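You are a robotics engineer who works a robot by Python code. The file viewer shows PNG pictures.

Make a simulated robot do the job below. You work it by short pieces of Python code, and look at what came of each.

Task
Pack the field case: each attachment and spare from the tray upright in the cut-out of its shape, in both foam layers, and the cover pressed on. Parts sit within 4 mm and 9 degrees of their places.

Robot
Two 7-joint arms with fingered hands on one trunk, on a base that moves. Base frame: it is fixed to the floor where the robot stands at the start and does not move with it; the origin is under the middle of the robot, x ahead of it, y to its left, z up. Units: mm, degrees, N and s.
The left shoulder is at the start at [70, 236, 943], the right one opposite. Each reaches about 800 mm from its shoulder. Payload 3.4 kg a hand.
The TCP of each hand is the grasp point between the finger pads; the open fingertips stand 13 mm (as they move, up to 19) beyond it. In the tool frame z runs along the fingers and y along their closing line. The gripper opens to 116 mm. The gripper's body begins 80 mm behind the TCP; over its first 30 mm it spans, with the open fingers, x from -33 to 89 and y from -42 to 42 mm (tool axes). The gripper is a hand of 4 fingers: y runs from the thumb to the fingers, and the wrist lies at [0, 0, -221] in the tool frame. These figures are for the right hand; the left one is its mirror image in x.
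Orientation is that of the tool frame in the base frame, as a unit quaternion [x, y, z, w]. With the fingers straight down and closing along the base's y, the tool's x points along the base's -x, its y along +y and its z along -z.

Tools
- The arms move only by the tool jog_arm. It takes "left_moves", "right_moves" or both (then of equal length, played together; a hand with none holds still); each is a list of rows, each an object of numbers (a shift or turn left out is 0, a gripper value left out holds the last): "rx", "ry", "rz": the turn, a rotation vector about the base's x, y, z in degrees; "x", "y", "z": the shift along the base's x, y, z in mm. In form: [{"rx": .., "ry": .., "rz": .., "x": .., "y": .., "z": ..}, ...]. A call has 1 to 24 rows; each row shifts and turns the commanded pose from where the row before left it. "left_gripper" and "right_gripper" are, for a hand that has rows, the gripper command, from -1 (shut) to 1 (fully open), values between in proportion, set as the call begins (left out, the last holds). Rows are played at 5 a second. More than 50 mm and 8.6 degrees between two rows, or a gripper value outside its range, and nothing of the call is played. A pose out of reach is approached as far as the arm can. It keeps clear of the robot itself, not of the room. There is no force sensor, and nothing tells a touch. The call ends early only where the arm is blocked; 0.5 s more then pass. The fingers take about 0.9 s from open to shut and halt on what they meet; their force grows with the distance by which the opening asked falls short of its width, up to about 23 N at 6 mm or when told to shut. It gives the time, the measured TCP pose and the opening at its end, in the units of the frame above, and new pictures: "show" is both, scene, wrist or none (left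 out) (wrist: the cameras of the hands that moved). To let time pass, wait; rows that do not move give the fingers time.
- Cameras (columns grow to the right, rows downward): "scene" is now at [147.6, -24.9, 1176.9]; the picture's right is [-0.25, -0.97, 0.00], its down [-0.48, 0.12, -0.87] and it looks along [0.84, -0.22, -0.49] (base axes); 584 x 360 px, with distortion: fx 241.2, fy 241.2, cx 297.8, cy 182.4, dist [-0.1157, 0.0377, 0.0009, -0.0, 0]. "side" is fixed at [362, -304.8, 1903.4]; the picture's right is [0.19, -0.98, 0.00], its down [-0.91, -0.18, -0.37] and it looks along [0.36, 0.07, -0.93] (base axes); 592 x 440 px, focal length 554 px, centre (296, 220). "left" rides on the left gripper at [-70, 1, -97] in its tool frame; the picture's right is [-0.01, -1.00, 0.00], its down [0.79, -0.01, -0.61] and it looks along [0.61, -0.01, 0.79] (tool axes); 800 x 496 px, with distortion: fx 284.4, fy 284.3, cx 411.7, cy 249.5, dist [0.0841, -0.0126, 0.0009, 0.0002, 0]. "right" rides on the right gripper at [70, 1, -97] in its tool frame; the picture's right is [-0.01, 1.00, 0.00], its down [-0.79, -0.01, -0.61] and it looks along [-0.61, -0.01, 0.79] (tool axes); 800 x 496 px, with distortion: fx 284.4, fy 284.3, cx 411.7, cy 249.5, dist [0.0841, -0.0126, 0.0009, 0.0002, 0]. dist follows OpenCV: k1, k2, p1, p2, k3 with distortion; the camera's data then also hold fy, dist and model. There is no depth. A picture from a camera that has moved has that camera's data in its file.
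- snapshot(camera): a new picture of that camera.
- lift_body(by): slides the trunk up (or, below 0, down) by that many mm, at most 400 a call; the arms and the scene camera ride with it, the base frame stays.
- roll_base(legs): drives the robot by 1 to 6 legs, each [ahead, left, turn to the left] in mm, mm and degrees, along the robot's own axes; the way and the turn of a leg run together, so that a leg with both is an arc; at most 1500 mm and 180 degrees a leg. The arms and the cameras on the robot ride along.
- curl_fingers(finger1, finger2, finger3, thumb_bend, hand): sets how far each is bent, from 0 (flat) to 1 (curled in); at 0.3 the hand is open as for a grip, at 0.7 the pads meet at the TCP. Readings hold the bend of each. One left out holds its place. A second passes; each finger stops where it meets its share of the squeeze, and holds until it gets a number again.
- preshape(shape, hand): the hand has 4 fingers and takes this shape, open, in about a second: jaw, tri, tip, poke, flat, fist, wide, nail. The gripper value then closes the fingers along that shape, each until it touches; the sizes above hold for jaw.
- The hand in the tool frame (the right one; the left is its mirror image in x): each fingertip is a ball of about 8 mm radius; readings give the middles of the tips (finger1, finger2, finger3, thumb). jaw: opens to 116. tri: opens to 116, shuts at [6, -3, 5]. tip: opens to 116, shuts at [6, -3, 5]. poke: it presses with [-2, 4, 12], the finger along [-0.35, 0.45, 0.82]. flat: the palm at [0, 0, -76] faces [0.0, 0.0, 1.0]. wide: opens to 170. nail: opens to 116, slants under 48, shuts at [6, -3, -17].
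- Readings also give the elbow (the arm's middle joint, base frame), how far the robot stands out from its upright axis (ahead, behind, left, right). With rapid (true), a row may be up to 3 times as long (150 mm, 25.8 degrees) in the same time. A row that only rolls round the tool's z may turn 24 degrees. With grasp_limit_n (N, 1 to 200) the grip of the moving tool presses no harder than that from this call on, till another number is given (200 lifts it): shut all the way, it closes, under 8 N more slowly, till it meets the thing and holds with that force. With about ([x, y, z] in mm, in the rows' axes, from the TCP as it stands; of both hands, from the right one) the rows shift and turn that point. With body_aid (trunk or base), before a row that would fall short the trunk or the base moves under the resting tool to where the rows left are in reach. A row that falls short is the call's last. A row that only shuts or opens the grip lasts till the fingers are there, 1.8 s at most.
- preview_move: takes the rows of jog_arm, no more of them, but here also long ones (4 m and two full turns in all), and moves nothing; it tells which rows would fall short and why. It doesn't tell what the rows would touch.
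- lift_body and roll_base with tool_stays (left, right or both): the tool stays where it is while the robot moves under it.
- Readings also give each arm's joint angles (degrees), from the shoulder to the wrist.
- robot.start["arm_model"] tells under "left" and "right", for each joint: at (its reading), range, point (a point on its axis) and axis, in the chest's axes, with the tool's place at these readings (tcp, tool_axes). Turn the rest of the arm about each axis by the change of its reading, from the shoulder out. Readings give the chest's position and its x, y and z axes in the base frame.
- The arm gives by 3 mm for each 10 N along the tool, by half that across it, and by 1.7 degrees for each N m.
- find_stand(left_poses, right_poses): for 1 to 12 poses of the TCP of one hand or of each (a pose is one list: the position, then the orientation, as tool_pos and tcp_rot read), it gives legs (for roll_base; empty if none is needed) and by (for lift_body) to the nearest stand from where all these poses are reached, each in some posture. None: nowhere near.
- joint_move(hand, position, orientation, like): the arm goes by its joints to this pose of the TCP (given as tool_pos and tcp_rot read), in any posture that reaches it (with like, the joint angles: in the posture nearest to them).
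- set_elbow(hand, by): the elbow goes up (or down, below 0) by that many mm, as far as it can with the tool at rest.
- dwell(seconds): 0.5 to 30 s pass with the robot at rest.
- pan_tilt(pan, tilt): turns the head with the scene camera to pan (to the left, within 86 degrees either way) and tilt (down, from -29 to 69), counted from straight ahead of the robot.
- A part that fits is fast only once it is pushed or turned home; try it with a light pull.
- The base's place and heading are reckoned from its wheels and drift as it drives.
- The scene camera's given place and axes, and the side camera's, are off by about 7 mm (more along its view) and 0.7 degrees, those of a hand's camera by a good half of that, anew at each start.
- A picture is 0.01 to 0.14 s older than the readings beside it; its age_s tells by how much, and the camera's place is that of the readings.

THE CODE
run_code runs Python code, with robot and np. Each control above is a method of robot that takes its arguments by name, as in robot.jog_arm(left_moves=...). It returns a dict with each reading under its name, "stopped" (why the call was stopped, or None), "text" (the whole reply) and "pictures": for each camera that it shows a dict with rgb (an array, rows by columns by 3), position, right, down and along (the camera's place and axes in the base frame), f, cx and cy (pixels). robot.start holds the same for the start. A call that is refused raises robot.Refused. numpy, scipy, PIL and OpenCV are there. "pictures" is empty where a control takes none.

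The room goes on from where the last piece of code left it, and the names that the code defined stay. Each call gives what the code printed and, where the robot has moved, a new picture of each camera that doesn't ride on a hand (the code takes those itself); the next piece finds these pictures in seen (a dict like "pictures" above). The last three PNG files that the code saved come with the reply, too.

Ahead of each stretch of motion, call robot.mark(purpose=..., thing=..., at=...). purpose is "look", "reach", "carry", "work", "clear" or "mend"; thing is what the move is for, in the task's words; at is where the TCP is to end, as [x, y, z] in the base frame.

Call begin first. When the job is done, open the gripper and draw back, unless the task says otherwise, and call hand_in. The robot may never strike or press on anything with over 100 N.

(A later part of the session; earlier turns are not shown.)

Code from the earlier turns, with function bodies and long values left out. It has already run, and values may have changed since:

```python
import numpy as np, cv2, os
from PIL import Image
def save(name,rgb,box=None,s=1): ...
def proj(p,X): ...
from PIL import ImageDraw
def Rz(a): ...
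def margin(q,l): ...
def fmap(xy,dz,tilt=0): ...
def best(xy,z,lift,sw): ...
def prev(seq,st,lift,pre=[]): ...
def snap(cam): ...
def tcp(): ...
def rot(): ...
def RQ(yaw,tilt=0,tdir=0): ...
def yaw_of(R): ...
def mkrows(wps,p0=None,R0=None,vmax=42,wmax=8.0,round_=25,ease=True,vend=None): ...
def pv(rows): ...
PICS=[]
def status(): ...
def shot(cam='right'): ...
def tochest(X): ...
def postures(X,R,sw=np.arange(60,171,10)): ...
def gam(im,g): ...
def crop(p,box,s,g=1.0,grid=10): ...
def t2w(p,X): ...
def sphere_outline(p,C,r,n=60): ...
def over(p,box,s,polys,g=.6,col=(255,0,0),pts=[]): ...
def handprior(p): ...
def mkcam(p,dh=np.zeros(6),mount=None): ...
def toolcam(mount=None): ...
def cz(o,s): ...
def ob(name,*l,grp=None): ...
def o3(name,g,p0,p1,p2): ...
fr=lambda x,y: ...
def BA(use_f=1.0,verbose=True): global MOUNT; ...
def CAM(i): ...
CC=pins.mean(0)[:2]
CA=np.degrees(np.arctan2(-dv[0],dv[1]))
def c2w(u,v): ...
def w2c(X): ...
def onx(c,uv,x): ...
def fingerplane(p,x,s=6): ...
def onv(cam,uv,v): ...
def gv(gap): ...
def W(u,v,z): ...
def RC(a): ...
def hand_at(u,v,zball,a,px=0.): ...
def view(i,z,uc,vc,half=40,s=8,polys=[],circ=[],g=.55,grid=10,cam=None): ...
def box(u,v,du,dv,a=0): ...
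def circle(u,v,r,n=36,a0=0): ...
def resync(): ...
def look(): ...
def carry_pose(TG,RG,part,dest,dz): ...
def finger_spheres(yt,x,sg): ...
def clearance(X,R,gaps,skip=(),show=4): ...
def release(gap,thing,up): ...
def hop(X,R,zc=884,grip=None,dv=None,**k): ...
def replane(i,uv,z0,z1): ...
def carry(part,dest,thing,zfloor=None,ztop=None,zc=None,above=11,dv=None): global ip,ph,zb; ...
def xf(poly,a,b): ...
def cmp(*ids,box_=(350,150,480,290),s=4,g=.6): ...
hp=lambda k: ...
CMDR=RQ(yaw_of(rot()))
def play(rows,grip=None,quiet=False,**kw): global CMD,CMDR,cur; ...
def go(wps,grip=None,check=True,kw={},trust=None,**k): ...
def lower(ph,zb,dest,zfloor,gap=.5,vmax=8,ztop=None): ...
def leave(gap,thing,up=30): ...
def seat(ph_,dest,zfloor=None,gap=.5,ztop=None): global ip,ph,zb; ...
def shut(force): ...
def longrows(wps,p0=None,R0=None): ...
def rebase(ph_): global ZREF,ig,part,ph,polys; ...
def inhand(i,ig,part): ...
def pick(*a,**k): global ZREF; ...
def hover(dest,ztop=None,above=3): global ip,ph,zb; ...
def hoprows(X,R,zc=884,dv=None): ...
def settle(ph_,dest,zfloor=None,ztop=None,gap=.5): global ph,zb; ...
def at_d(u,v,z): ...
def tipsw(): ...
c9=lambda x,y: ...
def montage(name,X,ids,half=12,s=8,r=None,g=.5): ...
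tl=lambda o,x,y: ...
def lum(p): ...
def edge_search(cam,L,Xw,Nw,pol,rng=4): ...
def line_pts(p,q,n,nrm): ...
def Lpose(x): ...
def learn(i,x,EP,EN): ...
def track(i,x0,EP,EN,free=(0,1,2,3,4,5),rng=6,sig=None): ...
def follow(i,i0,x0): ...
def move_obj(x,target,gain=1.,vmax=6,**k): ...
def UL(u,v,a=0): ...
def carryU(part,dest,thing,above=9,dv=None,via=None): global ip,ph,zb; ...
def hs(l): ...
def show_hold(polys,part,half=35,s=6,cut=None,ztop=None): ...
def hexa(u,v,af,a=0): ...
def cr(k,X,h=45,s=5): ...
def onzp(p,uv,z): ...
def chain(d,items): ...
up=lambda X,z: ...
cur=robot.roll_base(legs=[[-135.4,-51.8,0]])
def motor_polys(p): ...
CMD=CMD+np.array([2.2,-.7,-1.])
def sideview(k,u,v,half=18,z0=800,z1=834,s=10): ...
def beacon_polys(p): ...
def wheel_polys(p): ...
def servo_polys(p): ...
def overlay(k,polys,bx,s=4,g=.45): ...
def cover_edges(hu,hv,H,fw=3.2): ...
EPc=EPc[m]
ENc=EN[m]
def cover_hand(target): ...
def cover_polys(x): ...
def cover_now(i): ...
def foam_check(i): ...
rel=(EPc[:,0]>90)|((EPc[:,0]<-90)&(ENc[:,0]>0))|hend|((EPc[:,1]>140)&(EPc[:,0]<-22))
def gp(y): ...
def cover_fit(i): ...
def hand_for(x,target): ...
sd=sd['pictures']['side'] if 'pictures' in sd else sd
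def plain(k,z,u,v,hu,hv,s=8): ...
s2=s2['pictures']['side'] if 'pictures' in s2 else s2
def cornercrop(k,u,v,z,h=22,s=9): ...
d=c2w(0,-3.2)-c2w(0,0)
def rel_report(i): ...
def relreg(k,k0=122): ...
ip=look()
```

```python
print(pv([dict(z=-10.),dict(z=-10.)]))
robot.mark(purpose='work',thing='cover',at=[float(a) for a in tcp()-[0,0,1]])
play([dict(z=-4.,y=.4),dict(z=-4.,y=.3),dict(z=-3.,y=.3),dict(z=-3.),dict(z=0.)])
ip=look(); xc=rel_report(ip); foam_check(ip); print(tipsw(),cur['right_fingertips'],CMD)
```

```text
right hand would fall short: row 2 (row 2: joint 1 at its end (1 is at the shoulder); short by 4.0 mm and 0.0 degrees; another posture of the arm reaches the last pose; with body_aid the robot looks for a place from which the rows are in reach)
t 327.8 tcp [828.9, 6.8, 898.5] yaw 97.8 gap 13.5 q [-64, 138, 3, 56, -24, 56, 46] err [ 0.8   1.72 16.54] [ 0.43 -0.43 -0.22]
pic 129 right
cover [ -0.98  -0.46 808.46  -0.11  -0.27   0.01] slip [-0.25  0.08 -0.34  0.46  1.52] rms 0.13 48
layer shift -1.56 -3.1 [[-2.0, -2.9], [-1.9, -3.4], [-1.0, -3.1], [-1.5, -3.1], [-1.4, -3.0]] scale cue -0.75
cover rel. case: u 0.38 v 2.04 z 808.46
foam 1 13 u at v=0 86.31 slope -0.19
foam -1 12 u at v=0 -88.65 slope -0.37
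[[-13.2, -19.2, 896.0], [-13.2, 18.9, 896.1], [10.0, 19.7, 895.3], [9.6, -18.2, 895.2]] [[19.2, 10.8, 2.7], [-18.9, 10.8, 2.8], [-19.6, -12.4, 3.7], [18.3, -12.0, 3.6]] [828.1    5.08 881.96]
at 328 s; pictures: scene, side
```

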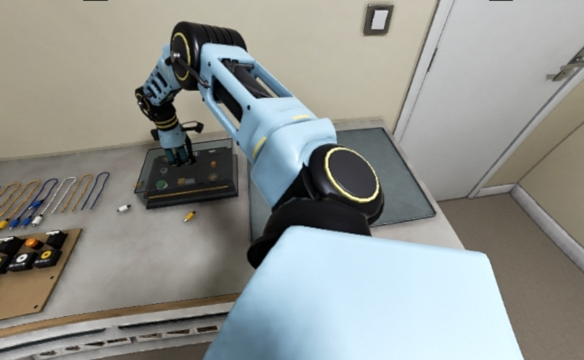

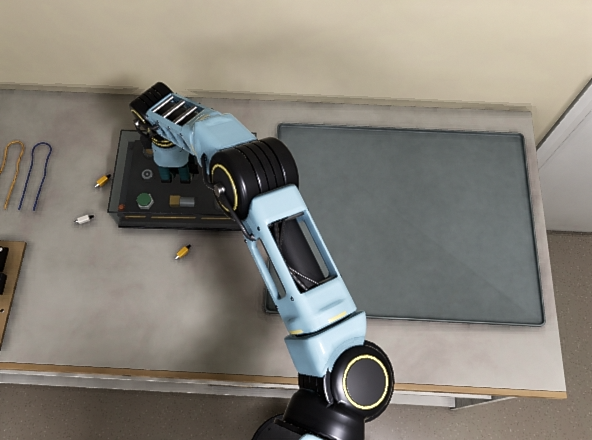

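```python
d=np.array([827.4,8.3,902.0])-CMD
play([dict(z=6.),dict(z=6.,x=float(d[0]*.3),y=float(d[1]*.3)),dict(z=5.,x=float(d[0]*.4),y=float(d[1]*.4)),dict(z=float(d[2]-17),x=float(d[0]*.3),y=float(d[1]*.3)),dict(z=0.)])
ip=look(); xc=rel_report(ip); foam_check(ip); print(tipsw(),cur['right_fingertips'],CMD)
```

```text
t 328.8 tcp [829.5, 7.4, 898.8] yaw 98.0 gap 13.1 q [-63, 137, 6, 58, -28, 57, 48] err [ 2.1 -0.9 -3.2] [-0.17  0.1  -0.06]
pic 130 right
cover [ -0.72   0.38 808.03  -0.12  -0.25   0.04] slip [ 0.19 -0.58 -0.4   0.22  0.77] rms 0.11 48
layer shift -1.26 -2.48 [[-1.9, -2.2], [-1.9, -2.8], [-0.5, -2.6], [-1.1, -2.4], [-0.9, -2.4]] scale cue -1.2
cover rel. case: u 0.34 v 2.26 z 808.03
foam 1 13 u at v=0 86.24 slope -0.27
foam -1 12 u at v=0 -88.55 slope -0.34
[[-12.6, -18.3, 896.6], [-12.8, 19.4, 895.0], [10.4, 20.6, 895.3], [10.2, -17.3, 895.5]] [[19.2, 10.8, 2.7], [-18.5, 10.8, 4.2], [-19.6, -12.4, 3.7], [18.3, -12.0, 3.6]] [827.4   8.3 902. ]
at 329 s; pictures: scene, side
```

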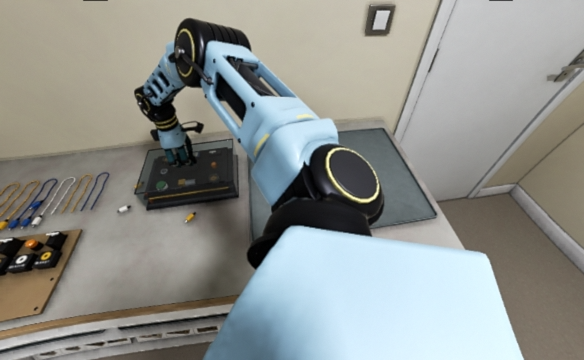

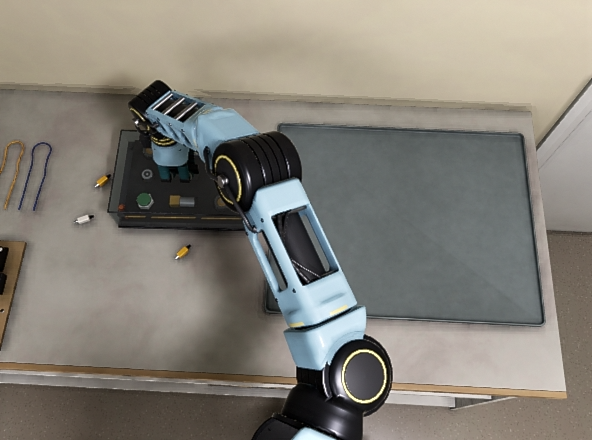

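```python
play([dict(z=1.),dict(z=1.),dict(z=0.)])
ip=look(); xc=rel_report(ip); foam_check(ip); print(tipsw(),cur['right_fingertips'],CMD)
```

```text
t 329.8 tcp [829.3, 6.9, 902.5] yaw 98.0 gap 13.0 q [-63, 137, 6, 58, -28, 57, 48] err [ 1.9 -1.4 -1.5] [-0.01  0.11 -0.06]
pic 131 right
cover [ -0.95  -0.29 811.77  -0.19  -0.05   0.02] slip [ 0.07 -0.32 -0.43  0.55  0.79] rms 0.09 48
layer shift -0.92 -2.82 [[-1.8, -2.6], [-1.8, -3.2], [0.0, -3.1], [-0.8, -2.6], [-0.2, -2.6]] scale cue -1.7
cover rel. case: u -0.23 v 1.93 z 811.77
foam 1 13 u at v=0 86.26 slope -0.27
foam -1 12 u at v=0 -88.00 slope -0.29
[[-11.7, -18.8, 898.8], [-13.0, 18.8, 898.7], [10.2, 20.0, 899.1], [9.9, -17.9, 899.3]] [[19.1, 9.6, 4.2], [-18.5, 10.8, 4.2], [-19.6, -12.4, 3.7], [18.3, -12.0, 3.6]] [827.4   8.3 904. ]
at 330 s; pictures: scene, side
```

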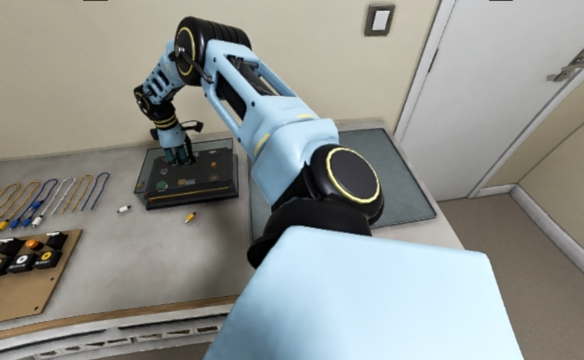

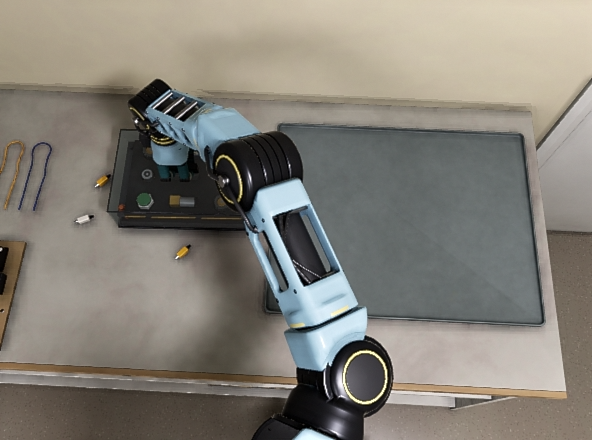

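```python
robot.mark(purpose='work',thing='cover',at=[float(a) for a in tcp()-[0,0,4]])
play([dict(x=.4,y=-1.7,z=-3.5),dict(x=.4,y=-1.7,z=-3.5),dict(z=-3.5),dict(z=-3.5),dict(z=-3.),dict(z=0.)])
ip=look(); xc=rel_report(ip); foam_check(ip); print(tipsw(),CMD)
```

```text
t 331.0 tcp [829.8, 7.5, 900.2] yaw 97.9 gap 12.9 q [-64, 137, 6, 57, -28, 56, 47] err [ 1.6  2.6 13.2] [ 0.41 -0.11 -0.14]
pic 132 right
cover [ -0.39  -0.69 809.28  -0.06  -0.16  -0.04] slip [-0.2  -0.07 -0.41  0.53  1.39] rms 0.13 48
layer shift -0.98 -2.8 [[-1.1, -2.8], [-1.0, -2.9], [-0.8, -2.6], [-0.9, -2.9], [-1.1, -2.8]] scale cue -0.1
cover rel. case: u 0.39 v 1.51 z 809.28
foam 1 13 u at v=0 87.45 slope -0.12
foam -1 12 u at v=0 -88.65 slope -0.36
[[-12.6, -19.1, 896.6], [-13.4, 18.3, 897.1], [10.6, 19.4, 896.2], [10.3, -18.5, 896.1]] [828.2   4.9 887. ]
at 331 s; pictures: scene, side
```

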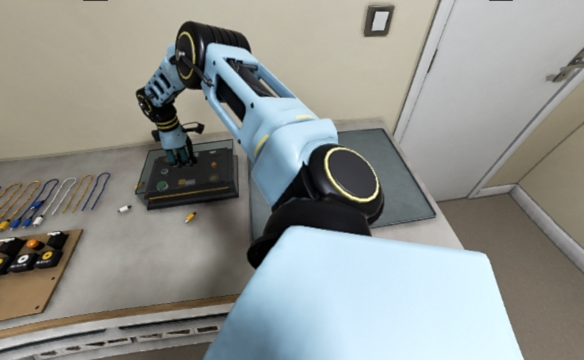

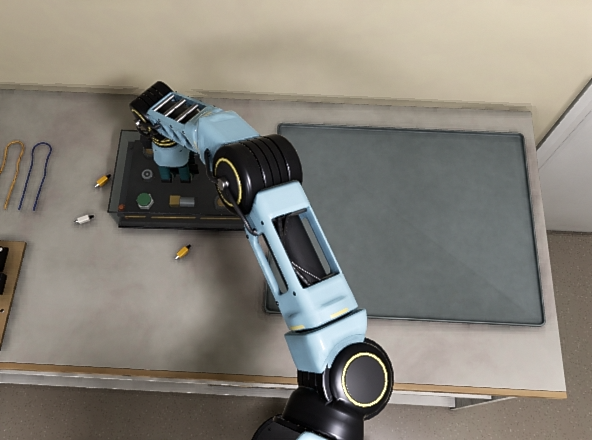

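```python
robot.mark(purpose='clear',thing='cover',at=[float(a) for a in tcp()+[0,0,60]])
play([dict(z=5.5,x=-.3,y=1.),dict(z=4.5,x=-.3,y=1.)])
play([dict(x=0.)],grip=gv(40))
t=tcp(); go([(t+[0,0,45],CMDR)],ease=True)
ip=look()
xs=track(ip,np.array([-.5,-.5,808,0,0,0.]),EPc[rel],ENc[rel],rng=5)
print(relreg(ip)); foam_check(ip)
save('b.png',overlay(ip,cover_polys(xs),np.array([0,0,800,496]),2,g=.6))
```

```text
t 331.7 tcp [829.8, 8.0, 900.5] yaw 98.0 gap 12.9 q [-64, 137, 6, 57, -28, 57, 47] err [2.2 1.1 3.5] [ 0.08  0.03 -0.06]
t 333.3 tcp [827.7, 5.9, 896.8] yaw 97.7 gap 29.1 q [-64, 137, 6, 58, -28, 56, 48] err [ 0.1 -1.  -0.2] [-0.09  0.02 -0.31]
t 334.5 tcp [827.4, 7.6, 942.7] yaw 98.0 gap 39.6 q [-56, 136, 5, 60, -31, 61, 49] err [1.23 0.9  0.68] [-0.02  0.27 -0.06]
pic 133 right
track [ -1.49  -1.14 808.11  -0.37   1.03  -0.  ] +- [0.21 0.19 0.07 0.11 0.57 0.08] rms 0.27 48
[(-1.8, -2.9, 1.0), (-1.9, -3.2, 0.99), (-1.4, -3.1, 1.0), (-1.5, -3.1, 0.99), (-1.4, -3.1, 0.99)]
foam 1 13 u at v=0 85.88 slope -0.20
foam -1 13 u at v=0 -88.82 slope -0.31
at 334 s; pictures: scene, side, b.png
```

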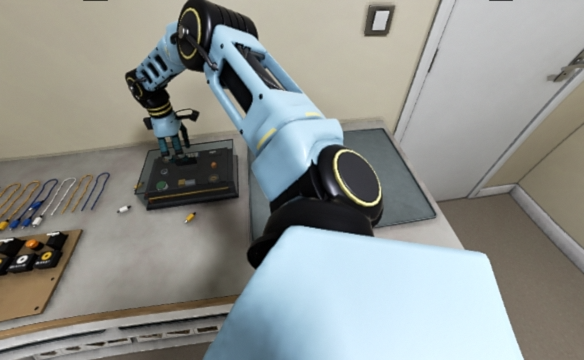

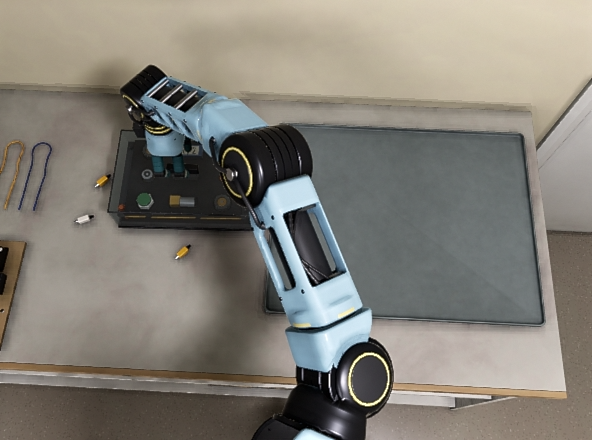

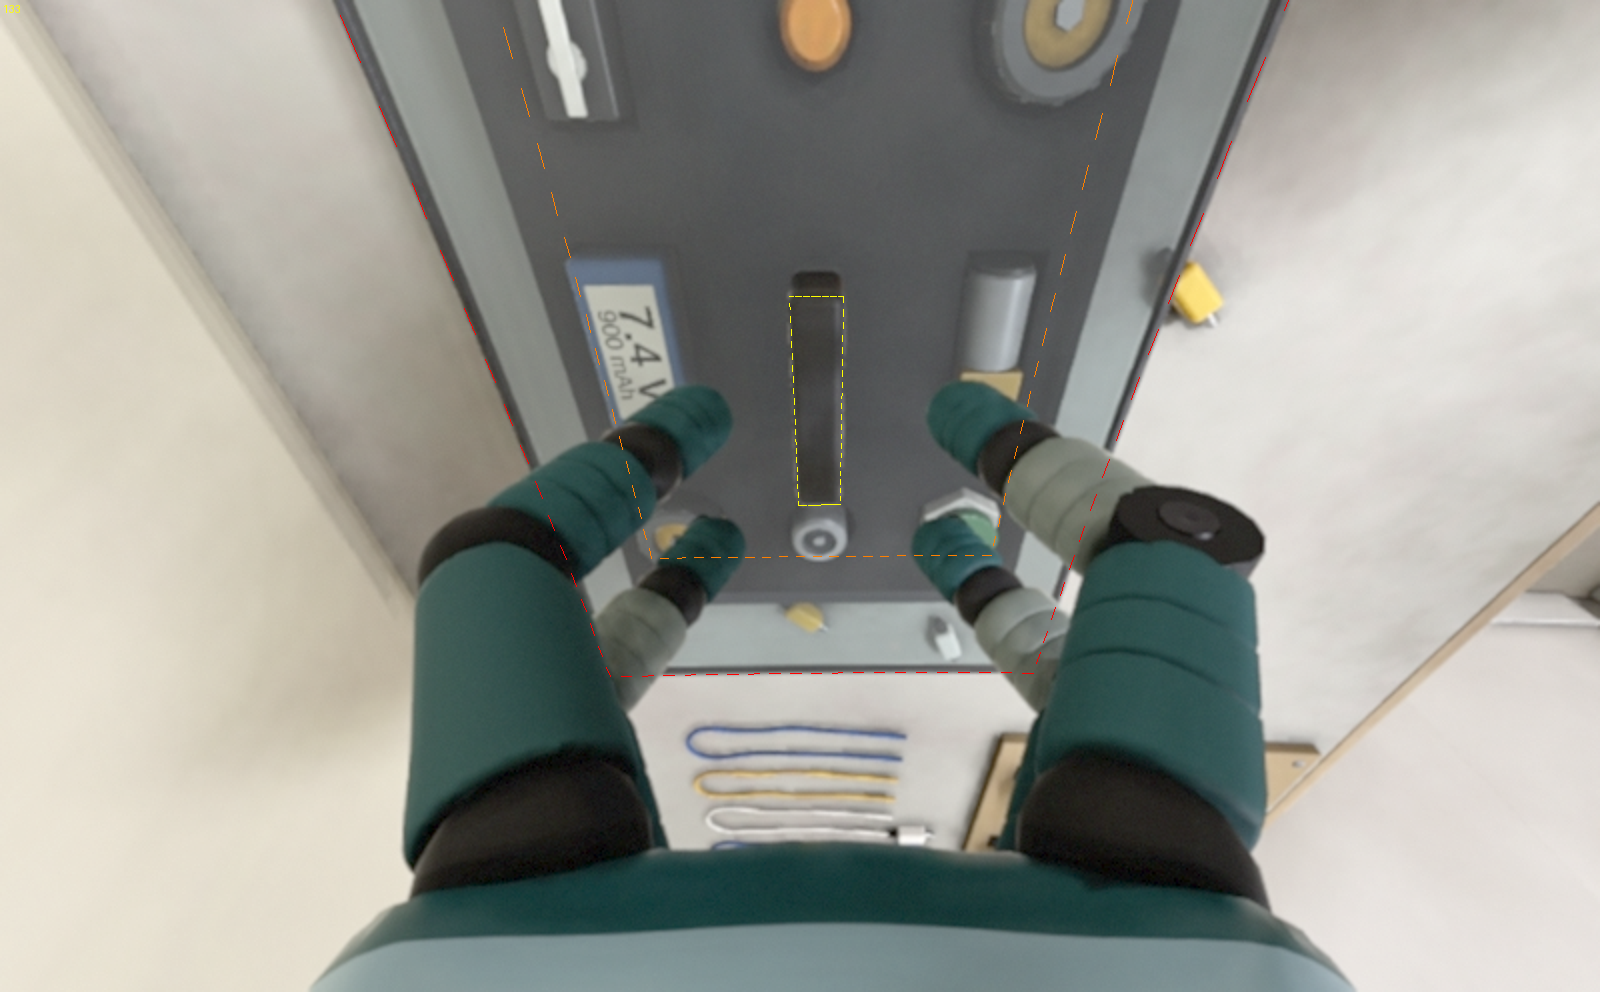

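```python
Xf=W(-90,-265,965)
robot.mark(purpose='clear',thing='cover',at=[float(a) for a in Xf])
go([(W(-20,-60,965),CMDR),(Xf,CMDR)],grip=1,round_=20)
ip=look()
sd=robot.snapshot(camera='side'); sd=sd['pictures']['side'] if 'pictures' in sd else sd
save('a.png',crop(sd,(95,115,275,240),6,g=.6))
save('b.png',overlay(ip,[],np.array([200,170,560,400]),4,g=.5))
save('c.png',gam(PICS[ip]['rgb'],.7))
```

```text
t 336.8 tcp [776.5, -267.6, 965.7] yaw 98.0 gap 116.0 q [15, 140, -61, 118, -49, 44, 45] err [ 1.04 -0.54  0.53] [ 0.06  0.19 -0.06]
pic 134 right
at 337 s; pictures: scene, side, a.png, b.png, c.png
```

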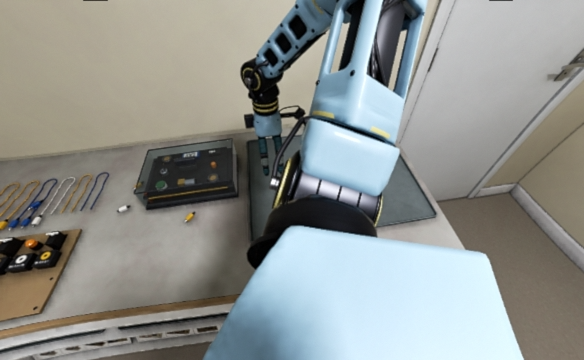

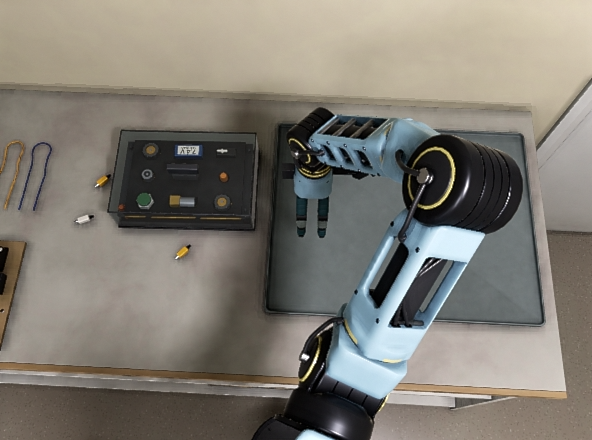

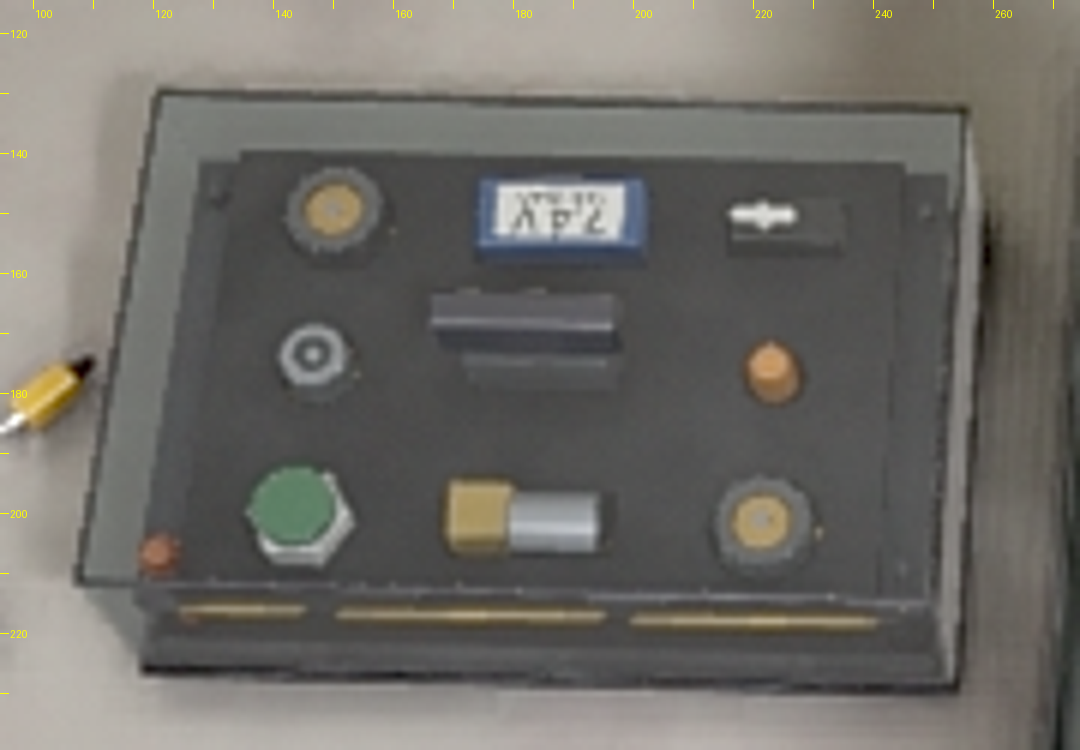

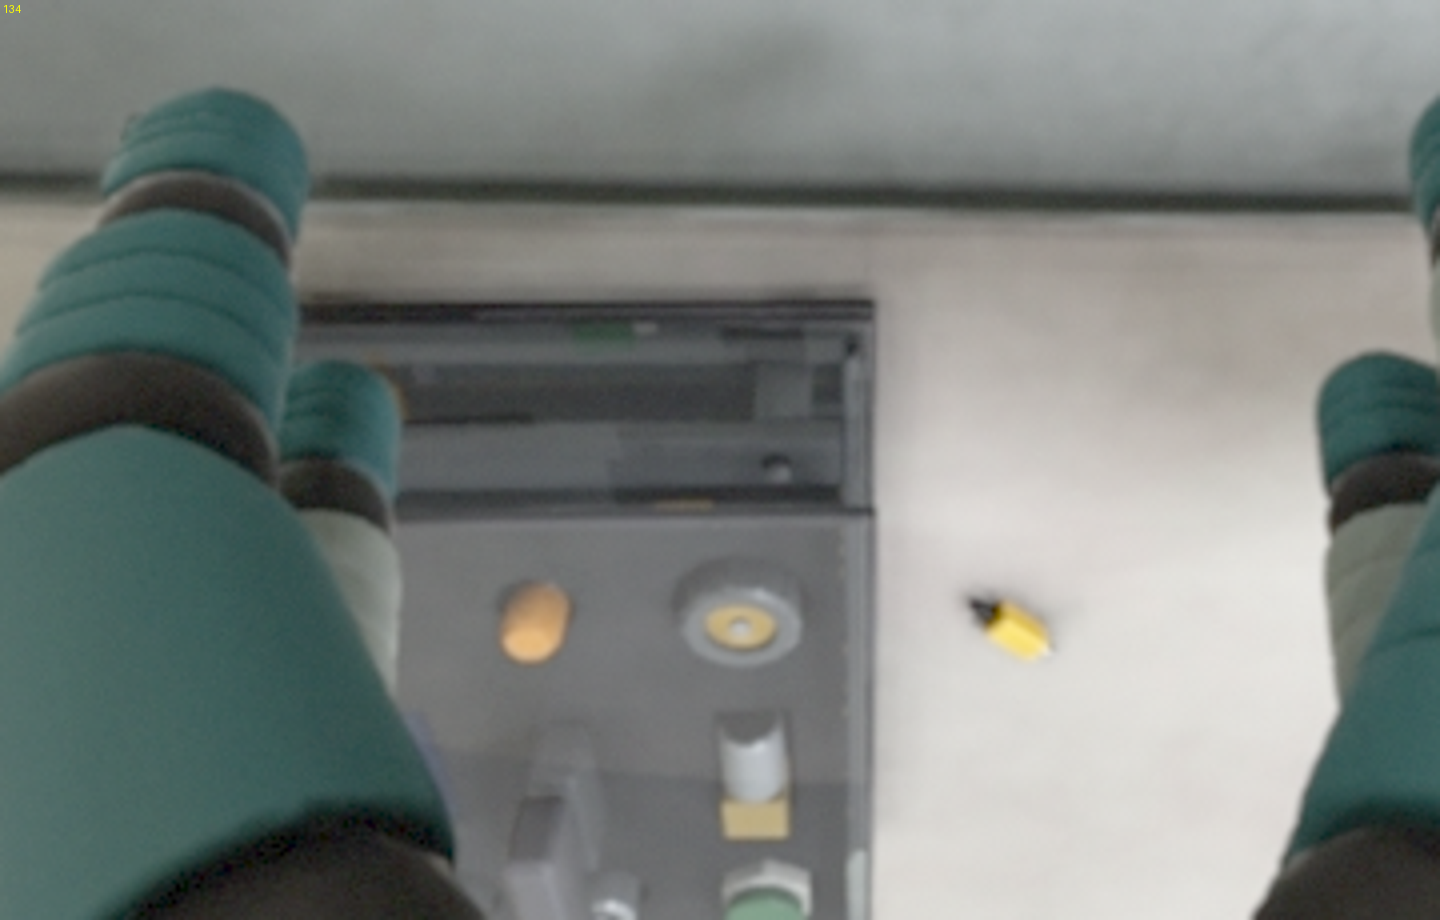

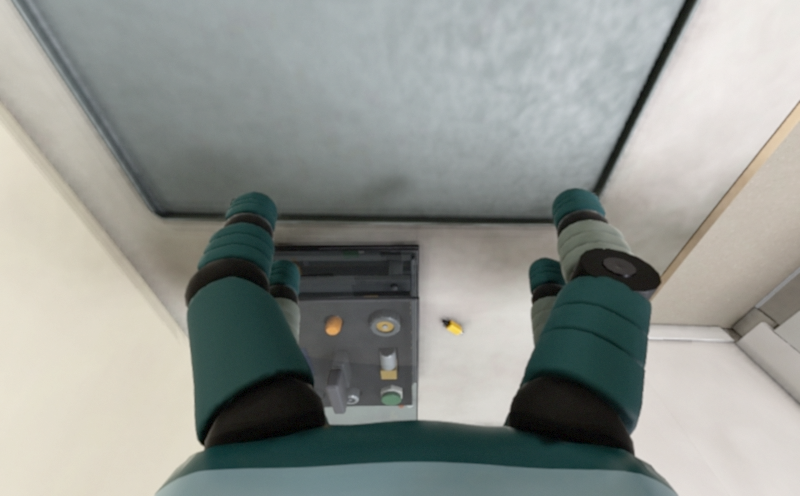

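```python
c=CAM(ip)
print('top edge -v end',w2c(np.array([onzp(c,uv,885) for uv in [(305,298.6),(360,298.3),(410,297.8)]])))
print('plate foot',w2c(np.array([onzp(c,uv,802) for uv in [(305,244.8),(360,244.6),(410,244.8)]])))
print('beacon, wheel',w2c(onzp(c,(333,330),873.4)),w2c(onzp(c,(385,326.4),869.5)))
cs=[onzp(sd,uv,885) for uv in [(120.6,129.6),(255.2,132.4),(250.5,214.6),(106.8,211.0)]]
q=w2c(np.array(cs)); print(q,[round(float(np.linalg.norm(q[k]-q[(k+1)%4])),1) for k in range(4)])
save('a.png',overlay(ip,[(box(-1,-2,191.2,290,.1),885,(255,0,0)),(box(-1,-2,191.2,290,.1),808,(0,255,0))],np.array([260,230,440,430]),5,g=.5))
```

```text
top edge -v end [[   7.86 -145.85]
 [ -42.35 -145.11]
 [ -88.93 -145.09]]
plate foot [[  31.92 -146.12]
 [ -30.9  -145.87]
 [ -89.04 -145.06]]
beacon, wheel [ -4.77 -83.47] [-60.83 -83.1 ]
[[  77.27  160.52]
 [  87.6  -123.85]
 [ -99.32 -130.84]
 [-108.81  155.12]] [284.6, 187.1, 286.1, 186.2]
at 337 s; pictures: a.png
```

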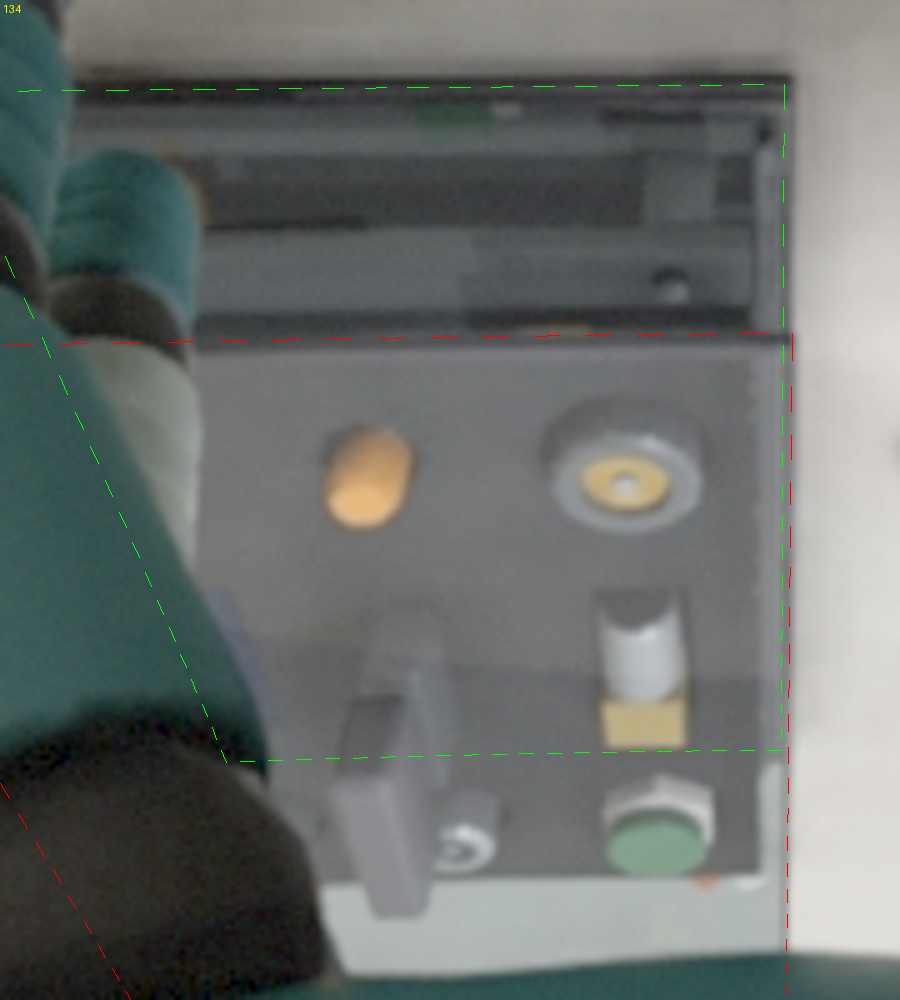

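Request:
hand_in()

```text
Handed in.
```

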